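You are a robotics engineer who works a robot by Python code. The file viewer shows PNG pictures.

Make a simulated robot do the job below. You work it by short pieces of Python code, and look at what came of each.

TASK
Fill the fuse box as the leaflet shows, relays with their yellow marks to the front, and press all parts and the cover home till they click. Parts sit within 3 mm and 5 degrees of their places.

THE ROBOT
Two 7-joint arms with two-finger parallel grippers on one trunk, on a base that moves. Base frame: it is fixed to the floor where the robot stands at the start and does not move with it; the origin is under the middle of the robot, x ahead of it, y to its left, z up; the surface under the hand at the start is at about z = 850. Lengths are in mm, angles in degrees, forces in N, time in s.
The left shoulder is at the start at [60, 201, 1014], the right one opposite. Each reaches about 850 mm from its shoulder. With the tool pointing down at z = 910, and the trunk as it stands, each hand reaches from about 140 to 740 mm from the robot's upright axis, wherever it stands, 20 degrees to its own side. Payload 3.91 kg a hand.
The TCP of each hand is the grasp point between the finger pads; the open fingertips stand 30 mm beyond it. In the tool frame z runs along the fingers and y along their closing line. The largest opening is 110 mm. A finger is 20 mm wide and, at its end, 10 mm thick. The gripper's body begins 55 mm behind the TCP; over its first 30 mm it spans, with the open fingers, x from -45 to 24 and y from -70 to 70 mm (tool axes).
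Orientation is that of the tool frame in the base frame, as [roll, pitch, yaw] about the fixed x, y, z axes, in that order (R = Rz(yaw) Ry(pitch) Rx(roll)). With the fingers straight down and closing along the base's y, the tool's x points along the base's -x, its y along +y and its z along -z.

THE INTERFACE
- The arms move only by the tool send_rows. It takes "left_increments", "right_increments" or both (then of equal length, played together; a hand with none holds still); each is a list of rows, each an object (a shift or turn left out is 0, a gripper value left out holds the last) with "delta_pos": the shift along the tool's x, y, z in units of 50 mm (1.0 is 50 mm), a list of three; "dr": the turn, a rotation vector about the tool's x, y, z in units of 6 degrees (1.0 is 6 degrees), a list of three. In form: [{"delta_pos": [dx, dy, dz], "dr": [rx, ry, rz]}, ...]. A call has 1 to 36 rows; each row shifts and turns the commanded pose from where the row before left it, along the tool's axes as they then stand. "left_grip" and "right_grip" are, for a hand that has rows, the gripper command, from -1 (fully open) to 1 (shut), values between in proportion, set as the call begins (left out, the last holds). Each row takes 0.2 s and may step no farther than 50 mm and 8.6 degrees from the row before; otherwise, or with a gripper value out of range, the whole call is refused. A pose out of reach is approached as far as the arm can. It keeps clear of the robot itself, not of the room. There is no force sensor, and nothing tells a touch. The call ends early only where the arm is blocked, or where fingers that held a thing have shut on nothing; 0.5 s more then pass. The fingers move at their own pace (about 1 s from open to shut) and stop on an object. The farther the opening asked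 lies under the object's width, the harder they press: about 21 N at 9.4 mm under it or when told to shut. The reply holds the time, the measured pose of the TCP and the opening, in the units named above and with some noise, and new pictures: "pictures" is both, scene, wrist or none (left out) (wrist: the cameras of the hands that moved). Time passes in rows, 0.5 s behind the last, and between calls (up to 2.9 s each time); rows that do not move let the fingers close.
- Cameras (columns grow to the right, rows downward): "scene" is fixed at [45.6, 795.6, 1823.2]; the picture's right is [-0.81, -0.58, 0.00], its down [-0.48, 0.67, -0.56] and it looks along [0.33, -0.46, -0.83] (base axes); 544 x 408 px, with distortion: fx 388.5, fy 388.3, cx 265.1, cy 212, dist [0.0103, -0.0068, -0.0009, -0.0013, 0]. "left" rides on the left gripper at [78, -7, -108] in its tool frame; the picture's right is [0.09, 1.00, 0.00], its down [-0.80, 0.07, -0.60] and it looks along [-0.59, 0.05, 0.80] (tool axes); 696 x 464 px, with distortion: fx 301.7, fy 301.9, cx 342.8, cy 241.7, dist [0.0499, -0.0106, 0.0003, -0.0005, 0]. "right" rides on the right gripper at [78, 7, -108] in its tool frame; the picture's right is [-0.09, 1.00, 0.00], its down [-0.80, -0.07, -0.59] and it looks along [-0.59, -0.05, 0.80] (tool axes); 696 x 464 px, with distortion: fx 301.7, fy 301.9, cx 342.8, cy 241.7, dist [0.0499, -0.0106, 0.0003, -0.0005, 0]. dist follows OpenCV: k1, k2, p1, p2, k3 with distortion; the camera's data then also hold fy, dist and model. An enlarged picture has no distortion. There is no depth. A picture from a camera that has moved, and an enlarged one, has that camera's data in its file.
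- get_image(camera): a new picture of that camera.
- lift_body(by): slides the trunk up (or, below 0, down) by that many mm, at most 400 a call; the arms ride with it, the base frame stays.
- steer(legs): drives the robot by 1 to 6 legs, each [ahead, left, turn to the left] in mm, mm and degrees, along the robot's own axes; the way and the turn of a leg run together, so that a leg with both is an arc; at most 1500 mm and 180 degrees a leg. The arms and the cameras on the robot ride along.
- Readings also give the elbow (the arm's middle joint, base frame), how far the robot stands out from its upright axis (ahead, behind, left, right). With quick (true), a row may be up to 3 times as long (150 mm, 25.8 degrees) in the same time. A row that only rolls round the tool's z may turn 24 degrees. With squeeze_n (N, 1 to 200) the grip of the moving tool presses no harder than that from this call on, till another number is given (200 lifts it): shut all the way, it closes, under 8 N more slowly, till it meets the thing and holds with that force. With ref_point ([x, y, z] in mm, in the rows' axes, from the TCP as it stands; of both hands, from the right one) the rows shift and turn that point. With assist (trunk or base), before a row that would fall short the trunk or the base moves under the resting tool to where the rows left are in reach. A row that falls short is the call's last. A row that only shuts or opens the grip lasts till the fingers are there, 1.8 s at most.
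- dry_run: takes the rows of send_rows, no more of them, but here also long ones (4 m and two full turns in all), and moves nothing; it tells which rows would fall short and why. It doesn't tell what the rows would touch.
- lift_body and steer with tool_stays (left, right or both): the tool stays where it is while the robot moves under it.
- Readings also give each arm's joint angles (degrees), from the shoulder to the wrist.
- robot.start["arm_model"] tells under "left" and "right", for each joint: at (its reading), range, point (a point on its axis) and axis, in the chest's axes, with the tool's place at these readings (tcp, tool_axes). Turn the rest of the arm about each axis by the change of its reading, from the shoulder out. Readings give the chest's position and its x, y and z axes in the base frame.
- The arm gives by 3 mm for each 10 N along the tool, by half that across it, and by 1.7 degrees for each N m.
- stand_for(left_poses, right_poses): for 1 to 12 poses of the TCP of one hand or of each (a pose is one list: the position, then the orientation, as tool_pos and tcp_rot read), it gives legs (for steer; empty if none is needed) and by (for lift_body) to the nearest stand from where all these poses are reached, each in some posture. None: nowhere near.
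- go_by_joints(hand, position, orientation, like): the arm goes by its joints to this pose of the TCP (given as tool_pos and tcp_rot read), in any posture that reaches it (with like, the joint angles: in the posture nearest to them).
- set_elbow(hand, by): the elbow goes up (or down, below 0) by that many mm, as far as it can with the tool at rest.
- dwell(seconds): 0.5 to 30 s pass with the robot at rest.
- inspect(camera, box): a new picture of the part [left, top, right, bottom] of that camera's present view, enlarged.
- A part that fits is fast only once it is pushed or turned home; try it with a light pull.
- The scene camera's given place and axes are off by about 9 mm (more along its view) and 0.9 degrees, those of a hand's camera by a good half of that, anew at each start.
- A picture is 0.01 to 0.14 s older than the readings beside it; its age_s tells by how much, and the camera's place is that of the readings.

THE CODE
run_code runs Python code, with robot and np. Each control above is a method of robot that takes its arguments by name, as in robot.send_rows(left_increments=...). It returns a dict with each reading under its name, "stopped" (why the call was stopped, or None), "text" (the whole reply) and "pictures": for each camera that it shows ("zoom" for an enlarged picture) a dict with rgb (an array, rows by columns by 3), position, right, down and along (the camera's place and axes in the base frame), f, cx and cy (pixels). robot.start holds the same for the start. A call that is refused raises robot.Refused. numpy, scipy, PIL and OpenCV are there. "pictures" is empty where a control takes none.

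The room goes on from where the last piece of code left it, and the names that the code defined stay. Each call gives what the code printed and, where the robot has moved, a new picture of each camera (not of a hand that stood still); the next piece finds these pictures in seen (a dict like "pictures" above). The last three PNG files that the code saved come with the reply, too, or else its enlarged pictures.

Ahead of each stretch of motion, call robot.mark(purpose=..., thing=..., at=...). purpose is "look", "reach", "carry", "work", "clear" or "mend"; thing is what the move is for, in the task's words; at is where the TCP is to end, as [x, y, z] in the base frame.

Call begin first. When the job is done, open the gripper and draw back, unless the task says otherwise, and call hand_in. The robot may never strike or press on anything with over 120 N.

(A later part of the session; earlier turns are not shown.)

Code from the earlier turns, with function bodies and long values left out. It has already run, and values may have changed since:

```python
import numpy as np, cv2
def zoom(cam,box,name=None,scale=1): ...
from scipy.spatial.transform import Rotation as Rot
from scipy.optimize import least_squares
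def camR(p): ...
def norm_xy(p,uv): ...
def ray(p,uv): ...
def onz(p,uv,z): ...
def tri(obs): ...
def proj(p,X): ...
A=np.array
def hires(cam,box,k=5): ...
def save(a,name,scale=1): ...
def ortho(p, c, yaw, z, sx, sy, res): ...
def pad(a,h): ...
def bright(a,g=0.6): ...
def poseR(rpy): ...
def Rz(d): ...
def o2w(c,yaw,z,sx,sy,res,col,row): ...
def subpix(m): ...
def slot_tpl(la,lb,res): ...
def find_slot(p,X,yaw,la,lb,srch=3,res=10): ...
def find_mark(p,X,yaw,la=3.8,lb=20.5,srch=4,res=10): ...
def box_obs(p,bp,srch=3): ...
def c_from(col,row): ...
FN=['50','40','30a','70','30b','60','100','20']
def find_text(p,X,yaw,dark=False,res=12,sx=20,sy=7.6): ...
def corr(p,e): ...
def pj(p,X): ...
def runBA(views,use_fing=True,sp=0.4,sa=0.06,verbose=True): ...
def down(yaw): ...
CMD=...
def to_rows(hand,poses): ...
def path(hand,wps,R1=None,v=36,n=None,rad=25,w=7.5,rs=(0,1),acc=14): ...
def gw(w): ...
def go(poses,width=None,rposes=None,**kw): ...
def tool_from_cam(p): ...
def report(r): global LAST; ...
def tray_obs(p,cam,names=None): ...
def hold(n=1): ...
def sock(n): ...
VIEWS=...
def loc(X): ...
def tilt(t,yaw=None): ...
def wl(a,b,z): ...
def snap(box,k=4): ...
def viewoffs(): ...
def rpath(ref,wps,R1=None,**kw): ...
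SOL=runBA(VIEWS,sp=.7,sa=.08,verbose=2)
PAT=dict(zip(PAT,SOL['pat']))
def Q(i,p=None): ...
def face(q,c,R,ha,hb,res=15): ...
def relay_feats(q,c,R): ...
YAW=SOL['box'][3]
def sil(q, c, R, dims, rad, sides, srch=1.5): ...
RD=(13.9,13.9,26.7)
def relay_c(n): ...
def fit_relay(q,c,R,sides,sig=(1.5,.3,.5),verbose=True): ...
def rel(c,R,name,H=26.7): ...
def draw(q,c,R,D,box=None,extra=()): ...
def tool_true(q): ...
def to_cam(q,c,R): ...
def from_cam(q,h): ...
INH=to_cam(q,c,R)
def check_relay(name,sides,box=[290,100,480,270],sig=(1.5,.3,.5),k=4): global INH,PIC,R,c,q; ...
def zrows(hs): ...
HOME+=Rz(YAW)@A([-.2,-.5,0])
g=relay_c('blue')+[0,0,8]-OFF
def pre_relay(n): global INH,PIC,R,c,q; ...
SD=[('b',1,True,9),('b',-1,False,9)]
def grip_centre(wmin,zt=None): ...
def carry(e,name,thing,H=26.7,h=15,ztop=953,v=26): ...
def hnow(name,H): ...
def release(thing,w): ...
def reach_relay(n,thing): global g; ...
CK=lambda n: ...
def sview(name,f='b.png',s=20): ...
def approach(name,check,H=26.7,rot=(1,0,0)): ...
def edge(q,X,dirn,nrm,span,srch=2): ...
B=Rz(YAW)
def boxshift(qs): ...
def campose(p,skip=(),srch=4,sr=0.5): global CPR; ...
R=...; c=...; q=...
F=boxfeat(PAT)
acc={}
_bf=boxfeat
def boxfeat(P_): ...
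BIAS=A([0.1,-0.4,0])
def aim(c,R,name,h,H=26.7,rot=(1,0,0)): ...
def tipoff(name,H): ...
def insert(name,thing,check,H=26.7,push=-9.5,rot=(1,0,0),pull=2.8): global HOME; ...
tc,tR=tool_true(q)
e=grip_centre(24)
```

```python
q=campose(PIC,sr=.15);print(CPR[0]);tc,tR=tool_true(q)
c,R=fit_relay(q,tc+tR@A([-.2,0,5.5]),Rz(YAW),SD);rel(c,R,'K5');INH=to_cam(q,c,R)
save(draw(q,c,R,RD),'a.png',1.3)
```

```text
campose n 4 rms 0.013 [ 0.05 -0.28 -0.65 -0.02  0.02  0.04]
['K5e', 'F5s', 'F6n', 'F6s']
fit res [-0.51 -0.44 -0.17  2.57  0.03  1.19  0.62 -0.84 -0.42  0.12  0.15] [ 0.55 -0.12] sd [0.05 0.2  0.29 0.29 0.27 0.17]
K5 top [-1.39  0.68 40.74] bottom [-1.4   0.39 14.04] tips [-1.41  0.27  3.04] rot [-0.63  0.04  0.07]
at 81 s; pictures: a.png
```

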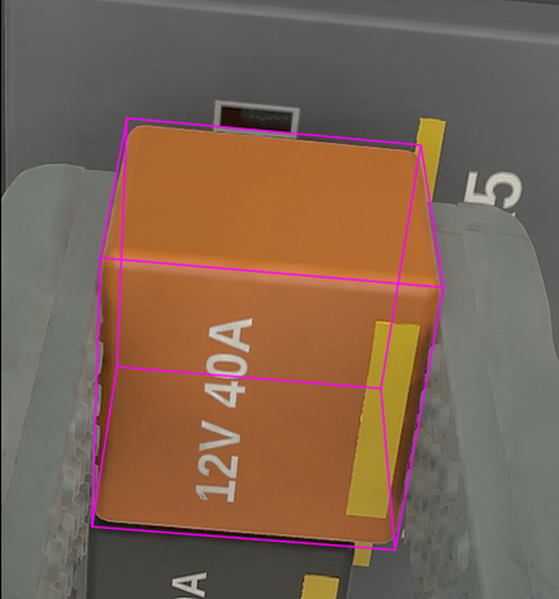

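```python
campose.__defaults__=((),4,0.15)
try:
    insert('K5','orange relay',CK)
finally:
    save(PIC,'a.png');zs=sview('K5')
```

```text
t=82.2 stop=None cmd=[520.23 185.86 923.28] meas-cmd=[-1.43  0.94  3.12] rot=[ 0.18  0.31 -0.06] w=27.1 | cam-cmd=[-1.79  0.32  4.19] rot=[ 0.22  0.28 -0.25]
  campose n 3 rms 0.008 [-0.1  -1.02 -0.17  0.03 -0.03  0.05]
K5 top [ 0.48 -0.37 33.4 ] bottom [ 0.46 -0.54  6.7 ] tips [ 0.45 -0.61 -4.3 ] rot [-0.36  0.05 -0.04]
  slip [-0.   -0.06  0.03] true-cmd [-1.49 -0.5   3.67]
t=83.2 stop=None cmd=[520.23 185.86 909.28] meas-cmd=[-2.33  0.24  9.92] rot=[ 0.   -0.   -0.06] w=27.1 | cam-cmd=[-1.39  0.91 10.66] rot=[-0.03 -0.09 -0.11]
  campose n 2 rms 0.018 [ 0.52 -0.57 -1.08  0.01  0.01  0.04]
K5 top [ 0.21  0.04 26.8 ] bottom [ 0.31 -0.29  0.1 ] tips [  0.36  -0.43 -10.9 ] rot [-0.72 -0.22  0.21]
  slip [-0.04  0.09 -0.1 ] true-cmd [-1.76 -0.15 11.17]
t=84.0 stop=None cmd=[520.23 185.86 921.58] meas-cmd=[-2.03  0.14 -2.38] rot=[-0.02  0.2   0.04] w=27.1 | cam-cmd=[-0.67  0.36 -0.23] rot=[ 0.    0.19 -0.07]
  campose n 3 rms 0.02 [ 1.15 -0.82  0.32  0.06 -0.07  0.16]
K5 top [ 0.38 -0.13 26.98] bottom [ 0.34 -0.45  0.29] tips [  0.32  -0.58 -10.71] rot [-0.69  0.1   0.1 ]
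  slip [ 0.01 -0.06  0.12] true-cmd [-1.57 -0.27 -1.06]
at 84 s; pictures: scene, left, a.png, b.png
```

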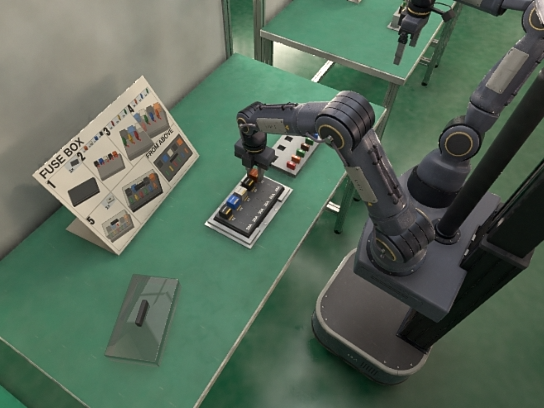

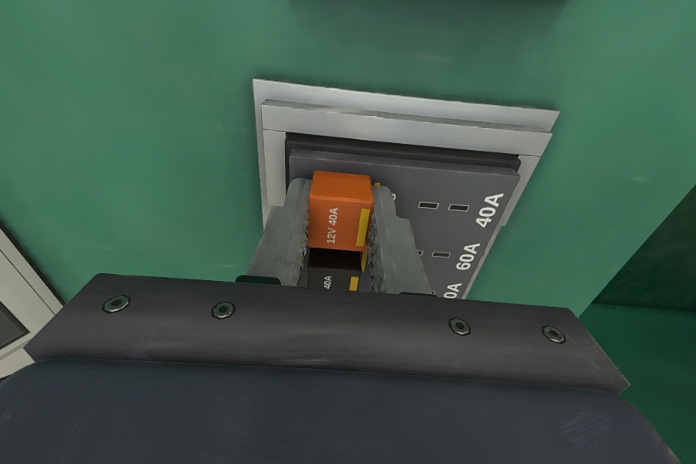

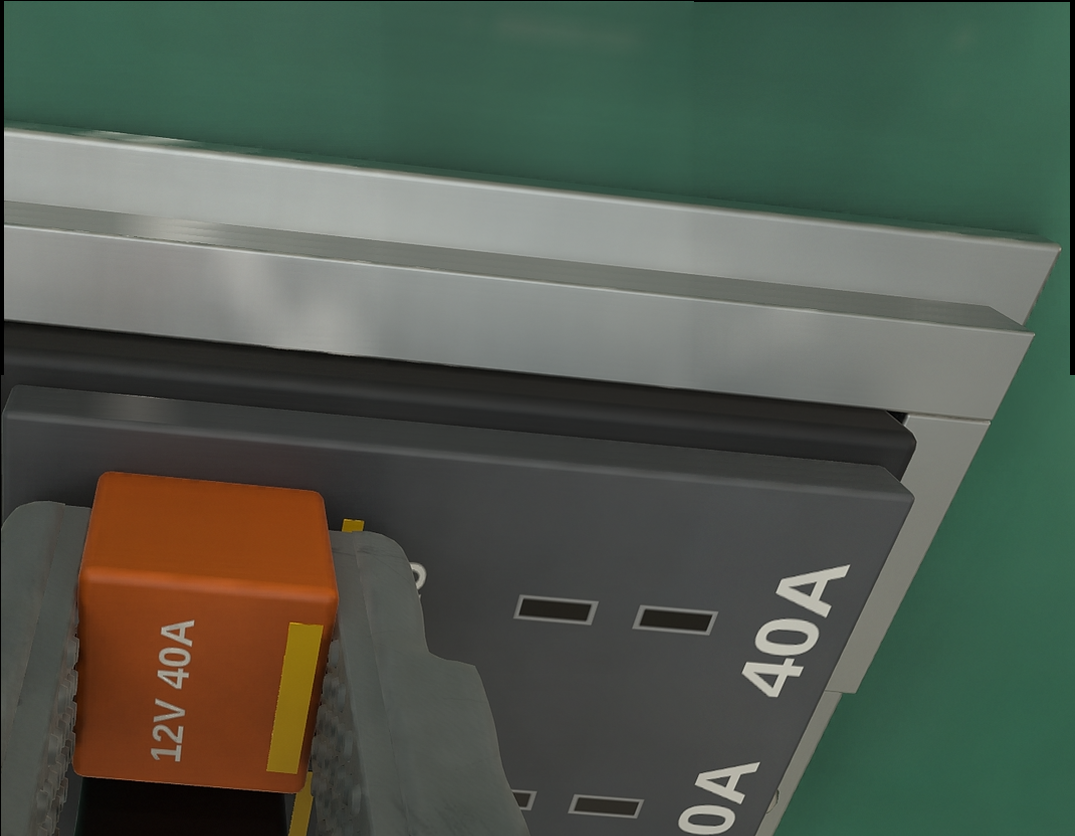

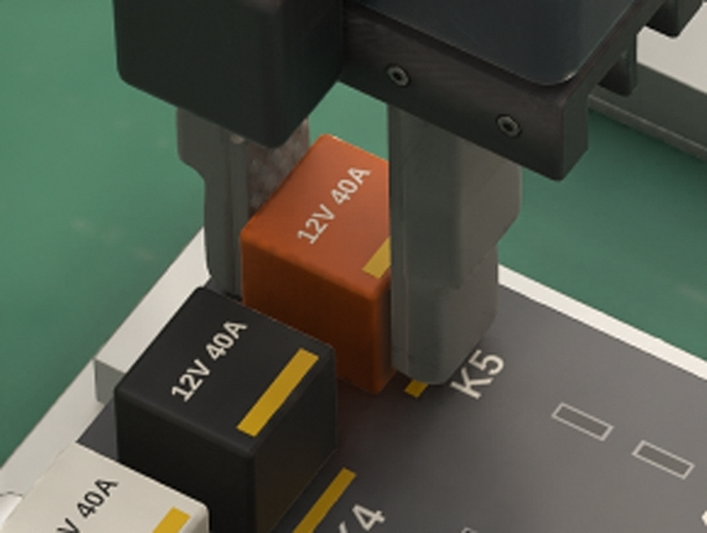

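```python
def fuse_c(n):
    i=FN.index(n);b0=np.mean([loc(A([*SOL['f_'+m],0]))[1]+32*j for j,m in enumerate(FN)])
    a=np.mean([loc(A([*SOL['f_'+m],0]))[0] for m in('30a','30b')])+0.2
    return wl(a,b0-32*i-0.1,SOL['zf'][0])
print(A([loc(A([*SOL['f_'+m],0]))[:2]-loc(fuse_c(m))[:2] for m in FN]).T)
FD=(14.1,4.5,22.3)
for i,n in((3,'30a'),(3,'70'),(5,'30a'),(5,'70'),(6,'40')):
    o=sil(Q(i),fuse_c(n),B,FD,1.0,[('b',1,True,10),('b',-1,False,10),('a',-1,True,2.5),('a',1,False,2.5)],1.0)
    print(n,np.median(A([x[4] for x in o]).reshape(-1,7),1))
for i,n in((0,'50'),(0,'40'),(0,'30a'),(1,'60'),(1,'30b'),(1,'20')):
    o=sil(Q(i),fuse_c(n),B,FD,1.0,[('a',1,True,2.5),('a',-1,False,2.5)],1.0)
    print(n,np.median(A([x[4] for x in o]).reshape(-1,7),1))
robot.mark(purpose='clear',thing='orange relay',at=(HOME+[0,0,40]).tolist())
go(zrows([0.7,0.7,0.7,6,19,33,40]),width=42)
OFF=A([-0.8,-0.3,1.0])
def reach_fuse(n,thing,up=True):
    global g
    g=fuse_c(n)+[0,0,12.5]-OFF;p=CMD['left'][0]
    robot.mark(purpose='reach',thing=thing,at=g.tolist())
    pp=path('left',([[p[0],p[1],958]] if up else [])+[[g[0],g[1],948],g],down(YAW),v=36,acc=8,rad=[14,14] if up else [10],rs=(0,.75),w=11 if not up else 7.5);print(len(pp))
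    t=robot.dry_run(left_increments=to_rows('left',pp))['text'];assert 'every row' in t,t
    r=go(pp,width=22);assert not r['stopped']
reach_fuse('30a','green 30 A fuse',False)
PIC=snap([180,130,520,250],4);save(PIC,'a.png')
```

```text
[[-0.44 -0.14 -0.21  0.12 -0.19 -0.51  0.01 -0.31]
 [-0.06 -0.1  -0.02  0.36  0.11  0.12  0.15  0.23]]
30a [-0.24 -0.12  0.44  0.08]
70 [-0.04 -0.12  0.44  0.08]
30a [-0.28 -0.08  0.36  0.  ]
70 [-0.12  0.    0.4   0.04]
40 [-0.36 -0.08  0.4  -0.12]
50 [-0.04  0.68]
40 [-0.04  0.72]
30a [-0.04  0.68]
60 [-0.16  0.56]
30b [-0.16  0.52]
20 [-0.2   0.56]
t=85.8 stop=None cmd=[520.23 185.86 958.78] meas-cmd=[-0.73  0.24  1.42] rot=[-0.02  0.2   0.04] w=41.9 | cam-cmd=[-1.15  1.06  2.07] rot=[0.01 0.18 0.  ]
16
Traceback (most recent call last):
  File "code44", line 24, in <module>
    reach_fuse('30a','green 30 A fuse',False)
    ~~~~~~~~~~^^^^^^^^^^^^^^^^^^^^^^^^^^^^^^^
  File "code44", line 23, in reach_fuse
    r=go(pp,width=22);assert not r['stopped']
  File "code10", line 37, in go
    r=robot.send_rows(**a)
Refused: row 5 steps farther than a row can; nothing moved
at 86 s; pictures: scene, left
```

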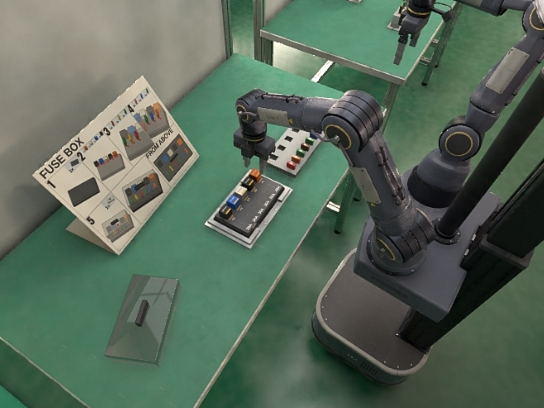

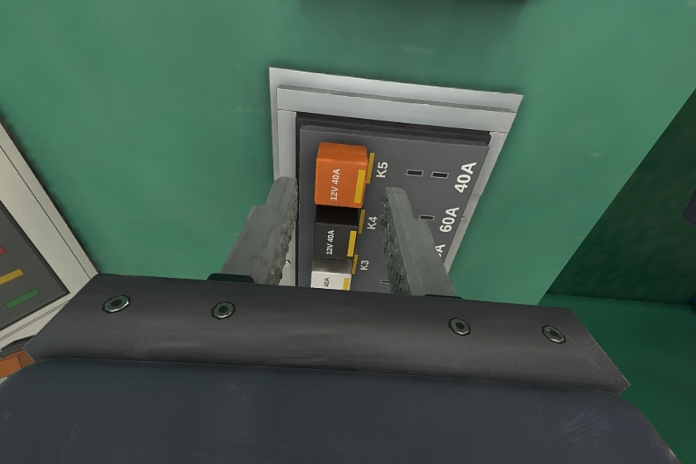

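```python
_fc=fuse_c
def fuse_c(n): return _fc(n)+B@A([-.25,0,0])
FD=(14.25,4.38,22.7)
def reach_fuse(n,thing,up=True):
    global g
    g=fuse_c(n)+[0,0,12.5]-OFF;p=CMD['left'][0]
    robot.mark(purpose='reach',thing=thing,at=g.tolist())
    pp=path('left',([[p[0],p[1],958]] if up else [])+[[g[0],g[1],948],g],down(YAW),v=36,acc=8,rad=[12,12] if up else [10],rs=(0,.8),w=8.3);print(len(pp))
    t=robot.dry_run(left_increments=to_rows('left',pp))['text'];assert 'every row' in t,t
    r=go(pp,width=22);assert not r['stopped']
reach_fuse('30a','green 30 A fuse',False)
PIC=snap([180,130,520,250],4);save(PIC,'a.png')
```

```text
20
t=90.0 stop=None cmd=[467.24   9.74 903.53] meas-cmd=[-0.04  0.26 -0.53] rot=[0.18 0.32 0.04] w=22.2 | cam-cmd=[-0.21  0.1   1.55] rot=[ 0.16  0.27 -0.17]
at 90 s; pictures: scene, left, a.png
```

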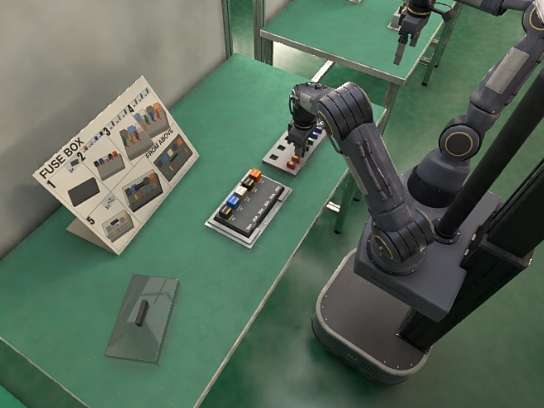

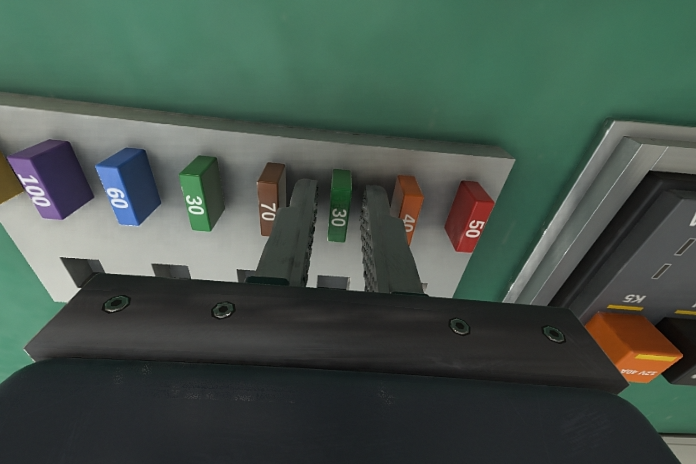

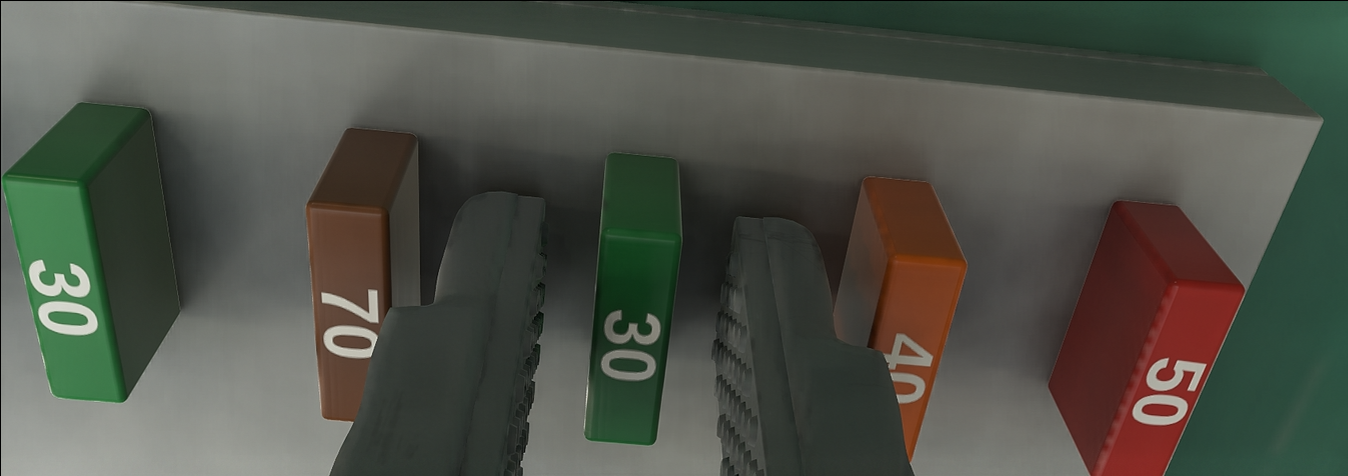

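```python
FS=[('a',1,True,2),('a',-1,False,2)]
def fuse_text(q,c,R):
    im,aa,bb=face(q,c,R,9,4.6)
    base=np.median(im[(abs(aa)>6.5)&(abs(bb)<2.5)],0)
    gch=-im[...,0] if DARK else im.min(2)
    reg=(abs(bb)<3.7)&(abs(aa)<7.5);lo=np.median(gch[(abs(aa)>6)&(abs(bb)<2.5)]);hi=np.percentile(gch[reg],90)
    m=cv2.morphologyEx(((gch>(lo+hi)/2)&reg).astype(np.uint8),cv2.MORPH_OPEN,np.ones((5,5)))
    n,lab,st,ce=cv2.connectedComponentsWithStats(m);w=np.isin(lab,[i for i in range(1,n) if st[i,4]>6*225])
    return A([aa[w].mean(),bb[w].mean(),0])
def silmed(q,c,R,sides,srch=1.2):
    o=sil(q,c,R,FD,1.0,sides,srch);return np.median(A([x[4] for x in o]).reshape(-1,7),1),[o[7*i+3] for i in range(len(sides))]
LEFT=list(FN)
def pre_fuse(n):
    global q,c,R,PIC,INH,TXT,SOFF,DARK,ZT
    DARK=n=='20';i=FN.index(n)
    nb=[m for m in LEFT if 2<=abs(FN.index(m)-i)<=3]
    PIC=snap([90,140,600,262],4);q0=corr(PIC,SOL['left']);ob=[]
    for m in nb+[n]:
        X=A([*SOL['f_'+m],SOL['zf'][0]]);Y=find_text(q0,X,YAW,m=='20')
        if Y is not None and np.linalg.norm(Y-X)<4: ob.append((X,pj(q0,Y)))
    X=A([o[0] for o in ob]);U=A([o[1] for o in ob])
    s=least_squares(lambda x:np.r_[((pj(corr(q0,x),X)-U)/q0['f']*150/0.12).ravel(),x[:3]/1.0,x[3:]/0.1],np.zeros(6),loss='soft_l1')
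    q=corr(q0,s.x);print('  n',len(ob),'res',s.fun[:-6]*.12,s.x)
    c=fuse_c(n);R=Rz(YAW)
    for it in range(3):
        so,ee=silmed(q,c,R,FS+[('b',1,True,9),('b',-1,True,9)]);c=c+R@A([(so[0]-so[1])/2/0.87,(so[2]-so[3])/2,0])
    SOFF=silmed(q,c,R,FS)[0];TXT=fuse_text(q,c,R);tc,tR=tool_true(q);INH=to_cam(q,c,R);ZT=(tR.T@(c-tc))[2]
    print(n,'in tool',tR.T@(c-tc),'vs map',B.T@(c-fuse_c(n)),'sil',so,'txt',TXT)
def fit_fuse(q,c,R):
    tc,tR=tool_true(q);R0_=R.copy()
    for it in range(4):
        t=fuse_text(q,c,R);ut=pj(q,c+R@t)
        if it==0: c=c+R@(t-TXT);continue
        so,ee=silmed(q,c,R,FS,.9);us=[pj(q,c+R@(e[0]+(1+s_)*e[2])) for e,s_ in zip(ee,so)]
        def res(x):
            Rn=R0_@Rot.from_euler('y',x[3],degrees=True).as_matrix();cn=x[:3]
            r=list((pj(q,cn+Rn@TXT)-ut)/q['f']*140/0.04)
            for e,u,s0 in zip(ee,us,SOFF):
                o,d=ray(q,u);n_=np.cross(Rn@e[1],d);n_/=np.linalg.norm(n_);r.append((abs((o-(cn+Rn@e[0]))@n_)-1-s0)/0.06)
            return A(r+[x[3]/0.7,((tR.T@(cn-tc))[2]-ZT)/1.0])
        o=least_squares(res,np.r_[c,0]);c=o.x[:3];R=R0_@Rot.from_euler('y',o.x[3],degrees=True).as_matrix()
    print('  fuse res',o.fun,'in tool',tR.T@(c-tc))
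    return c,R
def CF(name,e=None):
    global INH,q,c,R,PIC
    PIC=snap([100,135,590,285],4);q=campose(PIC,sr=.2);c,R=from_cam(q,INH);tc,tR=tool_true(q)
    if e is not None: c=tc+tR@e
    c,R=fit_fuse(q,c,R);rel(c,R,name,22.5);print('  true-cmd',B.T@(tc-CMD['left'][0]));INH=to_cam(q,c,R)
pre_fuse('30a');save(draw(q,c,R,FD),'a.png',1.3);_=fit_fuse(q,c+[.8,.3,0],R)
```

```text
n 4 res [ 0.01  0.01  0.06  0.01 -0.02  0.02 -0.06 -0.06] [-0.12 -0.77  0.91  0.01  0.01 -0.03]
30a in tool [ 0.59 -0.27 11.84] vs map [-0.11  0.02  0.  ] sil [-0.04  0.    0.08  0.04] txt [0.21 0.02 0.  ]
  fuse res [ 0.   -0.03 -0.03  0.01  0.08  0.03] in tool [ 0.57 -0.26 11.87]
at 90 s; pictures: a.png
```

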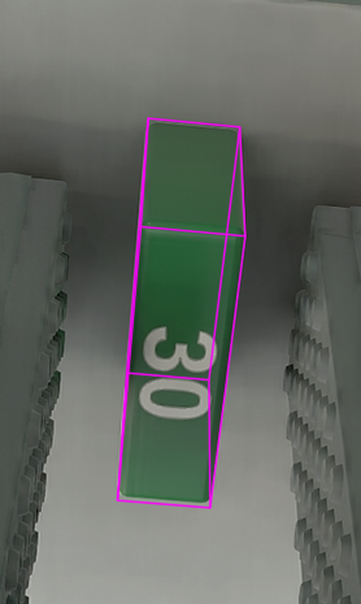

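```python
e=grip_centre(5);assert LAST['left_width']<10
carry(e,'F1','green 30 A fuse',H=22.5,h=18,v=30,ztop=948)
CF('F1',e);save(draw(q,c,R,FD),'a.png',1.5);zs=sview('F1',s=15)
```

```text
t=90.8 stop=None cmd=[467.24   9.74 903.53] meas-cmd=[-0.34 -0.04 -0.93] rot=[0.18 0.32 0.04] w=8.0 | cam-cmd=[-0.52 -0.19  1.18] rot=[ 0.21  0.32 -0.16]
20
t=95.3 stop=None cmd=[452.39 341.26 938.55] meas-cmd=[ 0.51 -0.16 -1.25] rot=[0.18 0.32 0.04] w=7.9 | cam-cmd=[ 0.79 -0.65  0.38] rot=[ 0.31  0.18 -0.11]
  campose n 4 rms 0.011 [ 0.02 -0.37 -0.71  0.03 -0.11  0.16]
  fuse res [-0.01  0.08  0.35  0.18 -0.06 -1.11] in tool [ 1.06 -0.05 10.73]
F1 top [ 0.29 -0.75 41.3 ] bottom [ 0.34 -0.69 18.8 ] tips [ 0.36 -0.66  7.8 ] rot [ 0.15 -0.12 -0.16]
  true-cmd [-0.02 -1.    0.68]
at 95 s; pictures: scene, left, a.png, b.png
```

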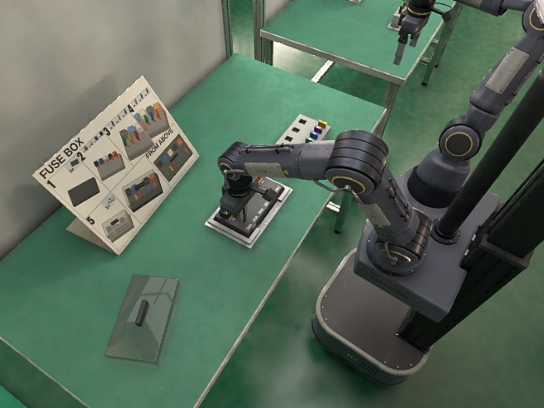

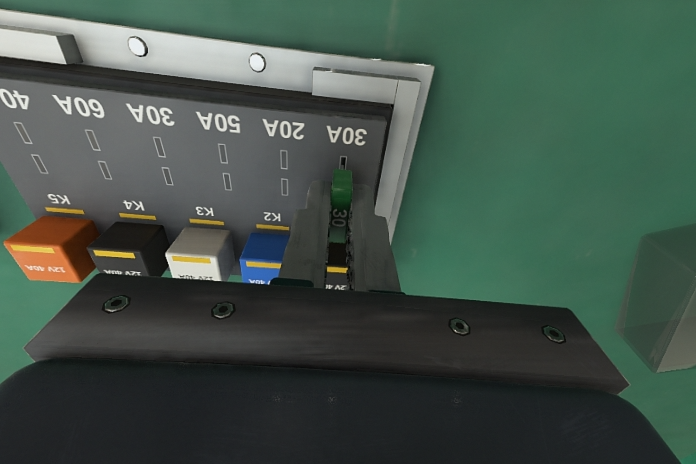

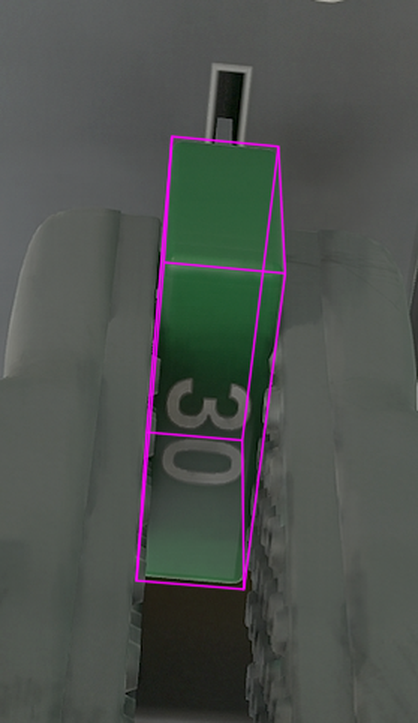

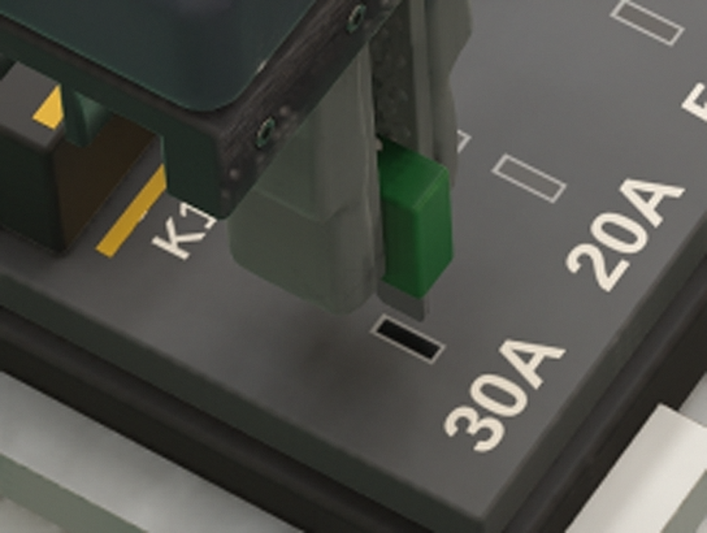

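```python
def find_slot(p,X,yaw,la,lb,srch=3,res=10):
    sx,sy=la+2+2*srch,lb+2+2*srch
    im=ortho(p,X,yaw,X[2],sx,sy,res)
    if (im.sum(2)==0).mean()>0.25: return None
    g=cv2.morphologyEx(cv2.GaussianBlur(im.mean(2).astype(np.float32),(0,0),1),cv2.MORPH_TOPHAT,np.ones((13,13)))
    T=slot_tpl(la,lb,res)
    x,y,mx=subpix(cv2.matchTemplate(g,T,cv2.TM_CCOEFF_NORMED))
    if mx<0.72: return None
    return o2w(X,yaw,X[2],sx,sy,res,x+T.shape[1]//2,y+T.shape[0]//2)
def CF(name,e=None):
    global INH,q,c,R,PIC
    PIC=snap([90,95,590,285],4);q=campose(PIC,sr=.2);c,R=from_cam(q,INH);tc,tR=tool_true(q)
    if e is not None: c=tc+tR@e
    c,R=fit_fuse(q,c,R);rel(c,R,name,22.5);print('  true-cmd',B.T@(tc-CMD['left'][0]));INH=to_cam(q,c,R)
print(CPR[0]);CF('F1');print(CPR[0])
ex=[c+R@A([-12.15,1.5,-22.5-L]) for L in(6,8,10,12,14)]
save(draw(q,c,R,FD,extra=ex)[:200],'a.png',3)
qs=Q(2,zs);ex=[c+R@A([-12.15,0,-22.5-L]) for L in(6,8,10,12,14)]+[sock('F1')+B@A([-8.12,0,0])]
save(draw(qs,c,R,FD,extra=ex),'b.png',3)
```

```text
['F2n', 'F2s', 'F3n', 'F4n']
  campose n 7 rms 0.008 [ 0.31 -0.44 -0.59  0.02 -0.2   0.14]
  fuse res [-0.01  0.07  0.33  0.18 -0.03 -1.08] in tool [ 1.04 -0.06 10.76]
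F1 top [ 0.34 -0.7  41.15] bottom [ 0.4  -0.67 18.65] tips [ 0.43 -0.65  7.65] rot [ 0.07 -0.16 -0.2 ]
  true-cmd [ 0.   -0.92  0.57]
['F2n', 'F2s', 'F3n', 'F3s', 'F4n', 'F4s', 'F5n']
at 95 s; pictures: a.png, b.png
```

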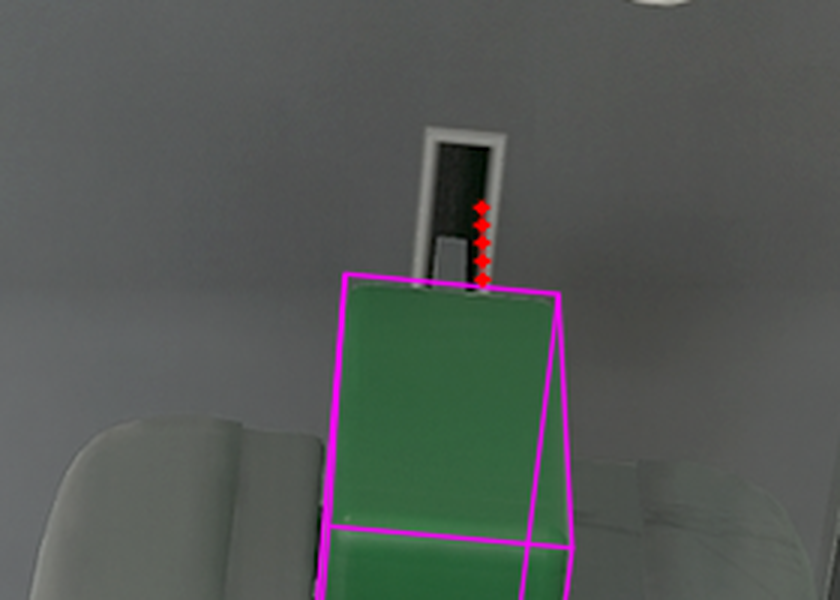

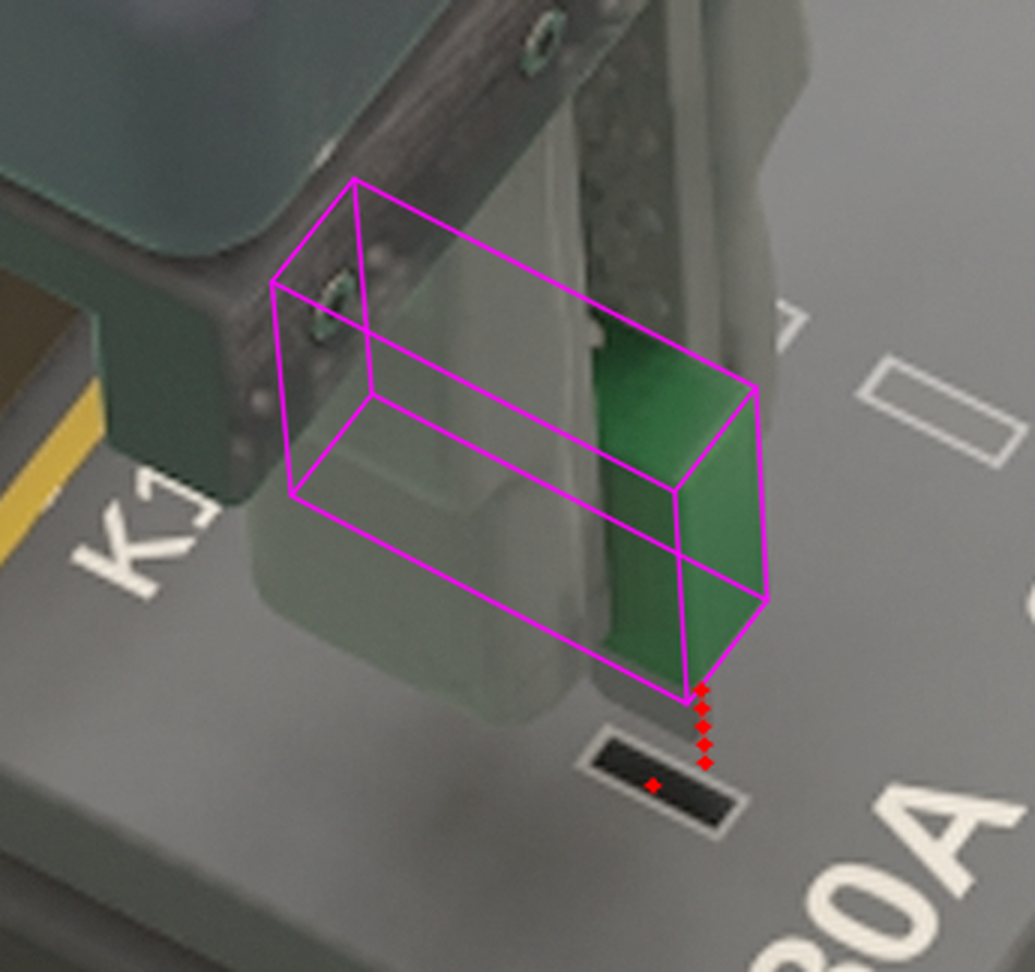

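```python
BIAS=A([0,0,0.])
def insertF(name,thing,push=-8.5,pull=2.4):
    global HOME
    H=22.5;h0=hnow(name,H);HOME,Rn=aim(c,R,name,0,H,rot=(0,1,0))
    robot.mark(purpose='work',thing=f'press {thing} home',at=HOME.tolist())
    r=go([(HOME+[0,0,h],Rn) for h in [min(h0,max(14,h0-3)),12.3,9,5]]);CF(name)
    assert not r['stopped'] and hnow(name,H)<9.5,'not entered'
    r=go(zrows([1,-3,-6.5,push]));CF(name);h1=hnow(name,H)
    assert not r['stopped'] and h1<0.9,'not home'
    robot.mark(purpose='work',thing=f'light pull on {thing}',at=(HOME+[0,0,pull]).tolist())
    r=go(zrows([-3,1.0,pull]));CF(name)
    assert not r['stopped'] and hnow(name,H)-h1<0.5,'came loose'
try: insertF('F1','green 30 A fuse')
finally: save(draw(q,c,R,FD),'a.png',1.3);zs=sview('F1',s=15)
```

```text
t=96.4 stop=None cmd=[451.91 341.88 924.9 ] meas-cmd=[ 0.09 -0.18  0.8 ] rot=[0.18 0.22 0.14] w=7.9 | cam-cmd=[ 1.25 -0.29  1.8 ] rot=[ 0.23  0.19 -0.09]
  campose n 6 rms 0.008 [-0.24 -0.82 -1.11 -0.   -0.11  0.09]
  fuse res [-0.03  0.31  0.57  0.05 -0.82 -1.05] in tool [ 1.2  -0.06 10.79]
F1 top [-0.31 -0.13 29.1 ] bottom [-0.02 -0.11  6.6 ] tips [ 0.12 -0.11 -4.4 ] rot [ 0.04 -0.73 -0.09]
  true-cmd [-0.05 -1.01  2.2 ]
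t=97.4 stop=None cmd=[451.91 341.88 911.4 ] meas-cmd=[-0.61  0.92  7.6 ] rot=[0.28 0.22 0.14] w=7.9 | cam-cmd=[ 0.56 -0.04  7.9 ] rot=[ 0.3   0.13 -0.08]
  campose n 6 rms 0.008 [-0.55  0.18 -1.3   0.04 -0.12  0.06]
  fuse res [ 0.   -0.01  0.18  0.16  0.19 -0.78] in tool [ 1.   -0.05 11.06]
F1 top [-0.11 -0.09 22.13] bottom [ 0.14 -0.06 -0.37] tips [  0.26  -0.04 -11.37] rot [ 0.08 -0.64 -0.06]
  true-cmd [-0.06 -0.98  9.  ]
t=98.1 stop=None cmd=[451.91 341.88 922.3 ] meas-cmd=[ 1.19 -0.38 -3.3 ] rot=[0.07 0.41 0.04] w=7.9 | cam-cmd=[ 0.46 -0.04 -2.47] rot=[ 0.1   0.3  -0.16]
  campose n 6 rms 0.015 [-0.48 -0.35 -0.36 -0.05 -0.07 -0.1 ]
  fuse res [ 0.   -0.01  0.18  0.17  0.2  -0.79] in tool [ 0.98 -0.05 11.05]
F1 top [-0.01  0.07 22.21] bottom [ 0.15 -0.   -0.28] tips [  0.23  -0.04 -11.28] rot [-0.18 -0.41  0.02]
  true-cmd [ 0.03 -0.77 -1.82]
at 98 s; pictures: scene, left, a.png, b.png
```

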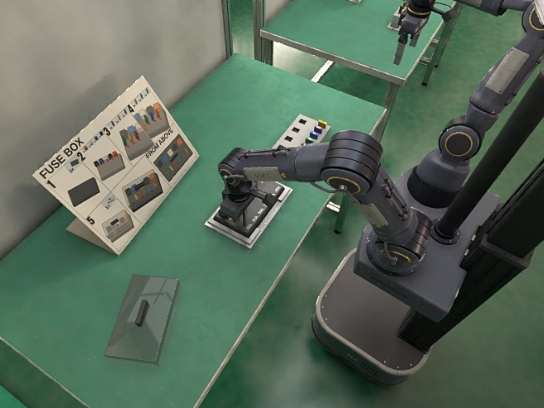

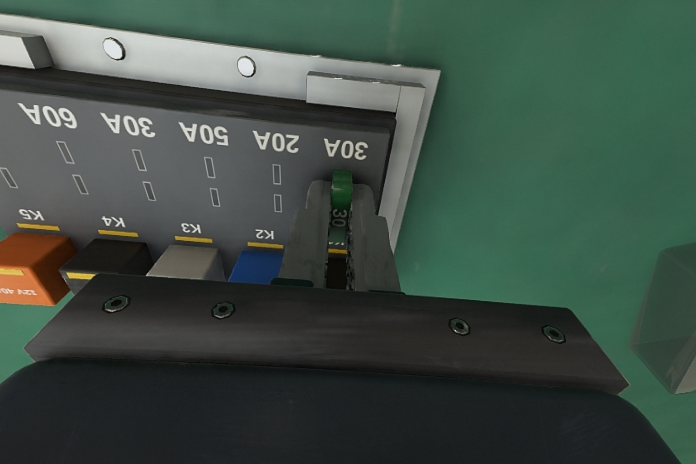

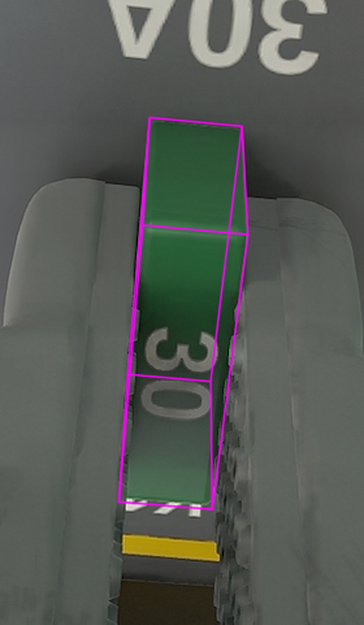

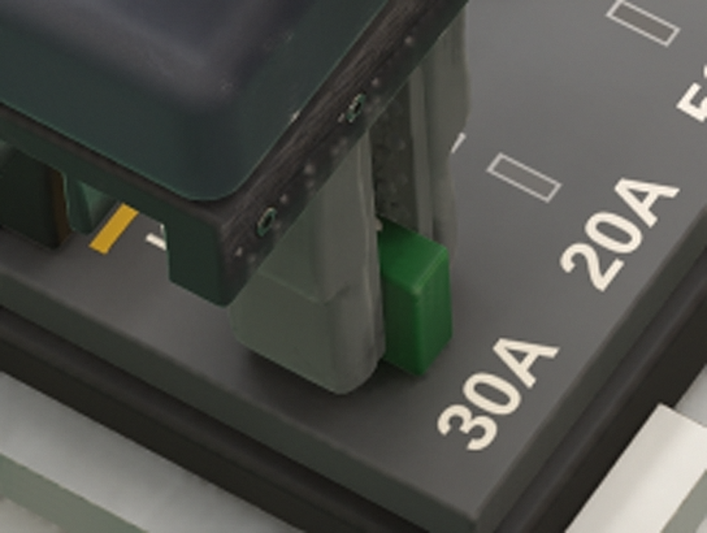

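```python
OFF=A([0,-0.5,0.8])
def release(thing,w):
    robot.mark(purpose='clear',thing=thing,at=(HOME+[0,0,35]).tolist())
    go(zrows([0.3]),width=w)
LEFT.remove('30a')
release('green 30 A fuse',22)
reach_fuse('20','yellow 20 A fuse');pre_fuse('20');save(draw(q,c,R,FD),'a.png',1.3)
```

```text
t=98.9 stop=None cmd=[451.91 341.88 920.2 ] meas-cmd=[ 0.09 -0.48  0.8 ] rot=[0.08 0.31 0.04] w=22.1 | cam-cmd=[-0.01 -0.07  1.74] rot=[ 0.12  0.29 -0.22]
23
t=104.0 stop=None cmd=[ 479.15 -149.55  903.73] meas-cmd=[-0.35  0.15 -1.23] rot=[0.17 0.41 0.04] w=22.1 | cam-cmd=[ 1.71 -0.24 -1.12] rot=[ 0.1   0.3  -0.19]
  n 3 res [ 0.   -0.01  0.02 -0.   -0.02  0.01] [ 0.22 -0.29 -1.81  0.01  0.02 -0.02]
20 in tool [ 0.49  0.02 11.85] vs map [-0.16  0.3   0.  ] sil [0.   0.   0.08 0.08] txt [ 0.1  -0.04  0.  ]
at 104 s; pictures: scene, left, a.png
```

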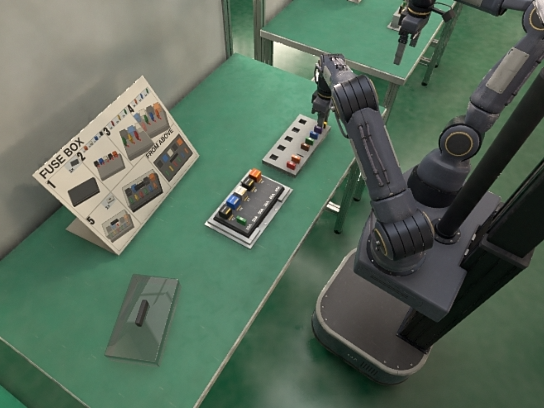

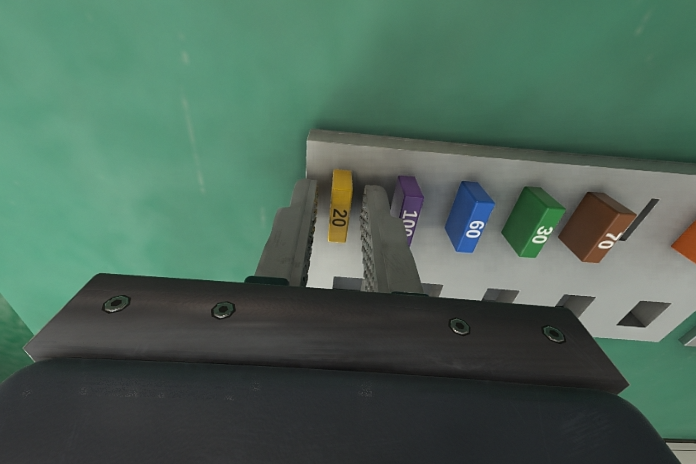

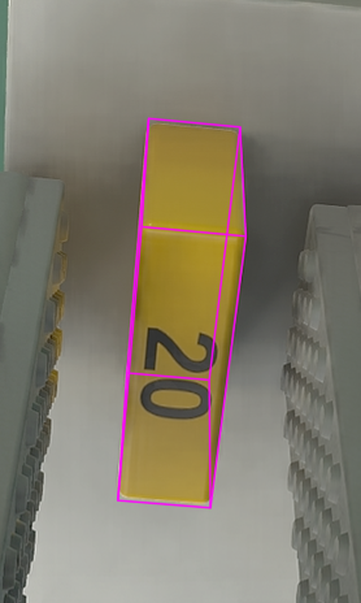

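```python
e=grip_centre(5);assert LAST['left_width']<10
carry(e,'F2','yellow 20 A fuse',H=22.5,h=16,v=32,ztop=950);LEFT.remove('20')
CF('F2',e);save(draw(q,c,R,FD),'a.png',1.3)
```

```text
t=104.8 stop=None cmd=[ 479.15 -149.55  903.73] meas-cmd=[ 0.35 -1.45 -0.53] rot=[-0.1  -0.01 -0.16] w=7.6 | cam-cmd=[ 0.63 -0.44 -0.04] rot=[-0.29  0.03 -0.23]
24
t=109.9 stop=None cmd=[454.03 309.59 936.77] meas-cmd=[0.47 0.21 1.23] rot=[ 0.21 -0.08 -0.16] w=7.6 | cam-cmd=[ 0.24 -0.45  3.13] rot=[ 0.36 -0.01 -0.24]
  campose n 7 rms 0.006 [-1.   -0.93  0.15  0.   -0.03 -0.04]
  fuse res [-0.12  1.37  1.59 -0.56 -4.43 -0.94] in tool [ 1.47 -2.01 10.91]
F2 top [-1.3  -3.04 41.08] bottom [ 0.06 -2.97 18.63] tips [ 0.72 -2.93  7.65] rot [ 0.18 -3.45 -0.06]
  true-cmd [-0.35 -1.59  2.46]
at 110 s; pictures: scene, left, a.png
```

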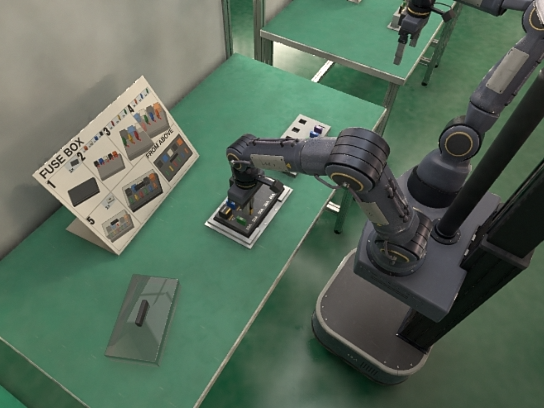

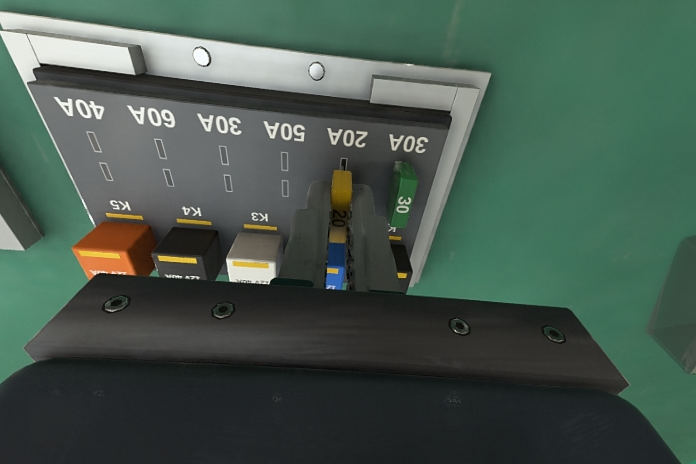

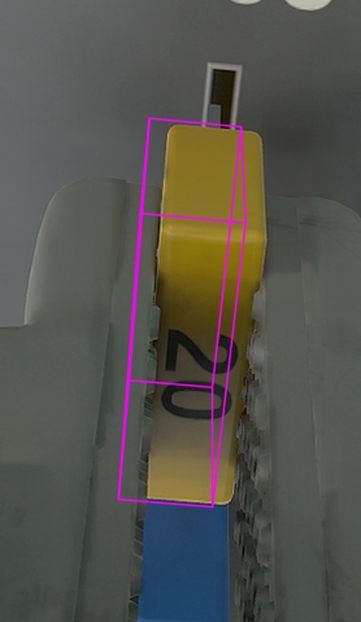

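```python
def fuse_text(q,c,R):
    im,aa,bb=face(q,c,R,10,2.9)
    gch=np.log(im[...,0]+5) if DARK else -np.log(im.min(2)+5)
    t=cv2.morphologyEx(cv2.GaussianBlur(gch,(0,0),1.5),cv2.MORPH_BLACKHAT,np.ones((91,1)))
    t=t/np.maximum(cv2.dilate(t,np.ones((31,175))),1e-3)*(t>0.25*np.percentile(t,92))
    w=(t>.5)&(abs(aa)<7)
    return A([aa[w].mean(),0,0])
def fit_fuse(q,c,R):
    tc,tR=tool_true(q);R0_=R.copy();c=c-tR[:,1]*((tR.T@(c-tc))[1]+.05)
    for it in range(4):
        so,ee=silmed(q,c,R,FS,1.5 if it==0 else .8);us=[pj(q,c+R@(e[0]+(1+s_)*e[2])) for e,s_ in zip(ee,so)]
        usetxt=TXT is not None and it>0
        if usetxt: ut=pj(q,c+R@fuse_text(q,c,R))
        def res(x):
            Rn=R0_@Rot.from_euler('y',x[3],degrees=True).as_matrix();cn=x[:3]
            r=[(pj(q,cn+Rn@TXT)-ut)[1]/q['f']*140/0.1] if usetxt else []
            for e,u,s0 in zip(ee,us,SOFF):
                o,d=ray(q,u);n_=np.cross(Rn@e[1],d);n_/=np.linalg.norm(n_);r.append((abs((o-(cn+Rn@e[0]))@n_)-1-s0)/0.06)
            t=tR.T@(cn-tc)
            return A(r+[x[3]/0.7,(t[2]-ZT)/1.0,(t[1]+.05)/.02])
        o=least_squares(res,np.r_[c,0]);c=o.x[:3];R=R0_@Rot.from_euler('y',o.x[3],degrees=True).as_matrix()
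    print('  fuse res',o.fun,'in tool',tR.T@(c-tc))
    return c,R
tc,tR=tool_true(q);TXT=None
c,R=fit_fuse(q,tc+tR@e,Rz(YAW));rel(c,R,'F2',22.5);INH=to_cam(q,c,R);TXT=fuse_text(q,c,R);print(TXT)
save(draw(q,c,R,FD),'a.png',1.3)
```

```text
fuse res [-0.02 -0.01 -0.01  0.07 -0.  ] in tool [ 0.   -0.05 11.92]
F2 top [ 0.18 -1.08 40.09] bottom [ 0.18 -1.08 17.59] tips [ 0.18 -1.08  6.59] rot [-0.   -0.01  0.  ]
[-0.11  0.    0.  ]
at 110 s; pictures: a.png
```

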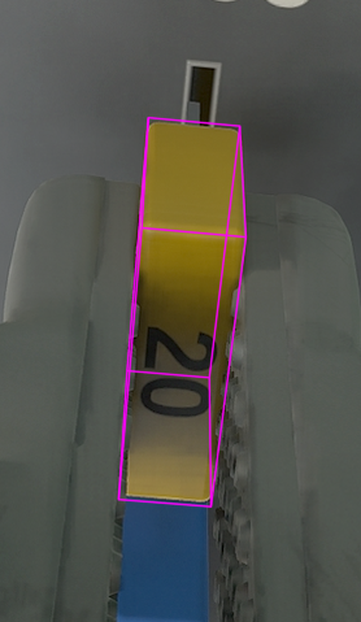

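```python
try: insertF('F2','yellow 20 A fuse')
finally: save(draw(q,c,R,FD),'b.png',1.0)
release('yellow 20 A fuse',22)
reach_fuse('50','red 50 A fuse');pre_fuse('50');save(draw(q,c,R,FD),'a.png',1.0)
```

```text
t=111.0 stop=None cmd=[453.76 310.65 924.18] meas-cmd=[-0.56 -0.95  1.82] rot=[ 0.28  0.22 -0.06] w=7.6 | cam-cmd=[0.86 0.6  3.93] rot=[ 0.29  0.27 -0.13]
  campose n 6 rms 0.004 [-1.98 -0.98 -0.86  0.01 -0.04 -0.03]
  fuse res [-1.28  0.32  1.01  2.34 -3.81  0.02] in tool [ 2.61 -0.05  8.05]
F2 top [-2.51 -0.1  32.95] bottom [-3.26 -0.12 10.46] tips [-3.63 -0.13 -0.53] rot [-0.05  1.93  0.09]
  true-cmd [-0.2  -1.67  4.02]
Traceback (most recent call last):
  File "code53", line 2, in <module>
    try: insertF('F2','yellow 20 A fuse')
         ~~~~~~~^^^^^^^^^^^^^^^^^^^^^^^^^
  File "code49", line 8, in insertF
    assert not r['stopped'] and hnow(name,H)<9.5,'not entered'
           ^^^^^^^^^^^^^^^^^^^^^^^^^^^^^^^^^^^^^
AssertionError: not entered
at 111 s; pictures: scene, left, b.png
```

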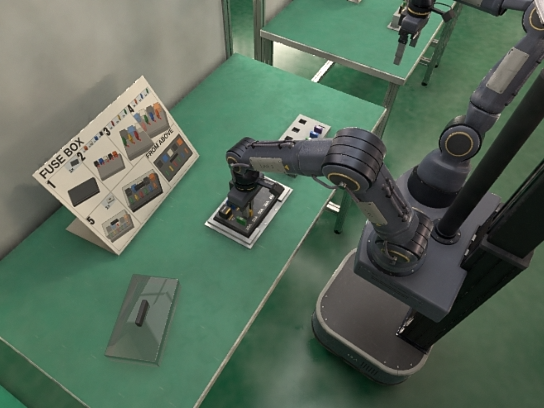

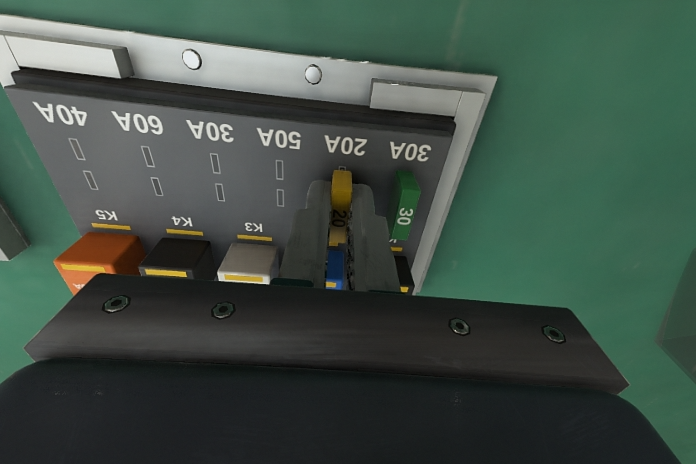

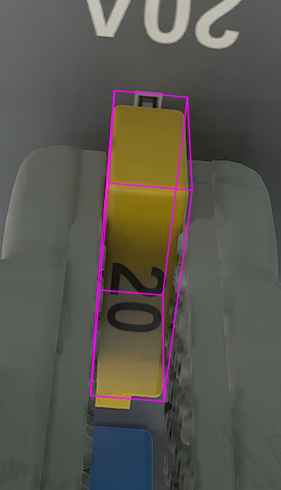

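```python
def fface(q,c,R):
    im=face(q,c,R,9,2.6)[0];g_=np.log(im.mean(2)+5);return (cv2.GaussianBlur(g_,(0,0),1.5)-cv2.GaussianBlur(g_,(0,0),14)).astype(np.float32)
def CF(name,e=None):
    global INH,q,c,R,PIC,REF,TXT
    PIC=snap([90,95,590,285],4);q=campose(PIC,sr=.2);c,R=from_cam(q,INH);tc,tR=tool_true(q)
    if e is not None:
        TXT=None;c,R=fit_fuse(q,tc+tR@e,R);INH=to_cam(q,c,R);REF=fface(q,c,R)[45:-45,6:-6]
    else:
        x,y,mx=subpix(cv2.matchTemplate(fface(q,c,R),REF,cv2.TM_CCOEFF_NORMED));sl=(45-y)/15;print('  slip along',round(sl,2),'ncc',round(mx,2))
        assert abs(sl)<0.4,'slipped'
    rel(c,R,name,22.5);print('  true-cmd',B.T@(tc-CMD['left'][0]))
tc,tR=tool_true(q);c=tc+tR@A([0,-.05,11.92]);R=Rz(YAW);INH=to_cam(q,c,R);rel(c,R,'F2',22.5);print(fuse_text(q,c,R));REF=fface(q,c,R)[45:-45,6:-6]
save(draw(q,c,R,FD),'a.png',1.3)
```

```text
F2 top [ 0.09 -0.09 29.06] bottom [ 0.09 -0.09  6.56] tips [ 0.09 -0.09 -4.44] rot [0. 0. 0.]
[-0.13  0.    0.  ]
at 111 s; pictures: a.png
```

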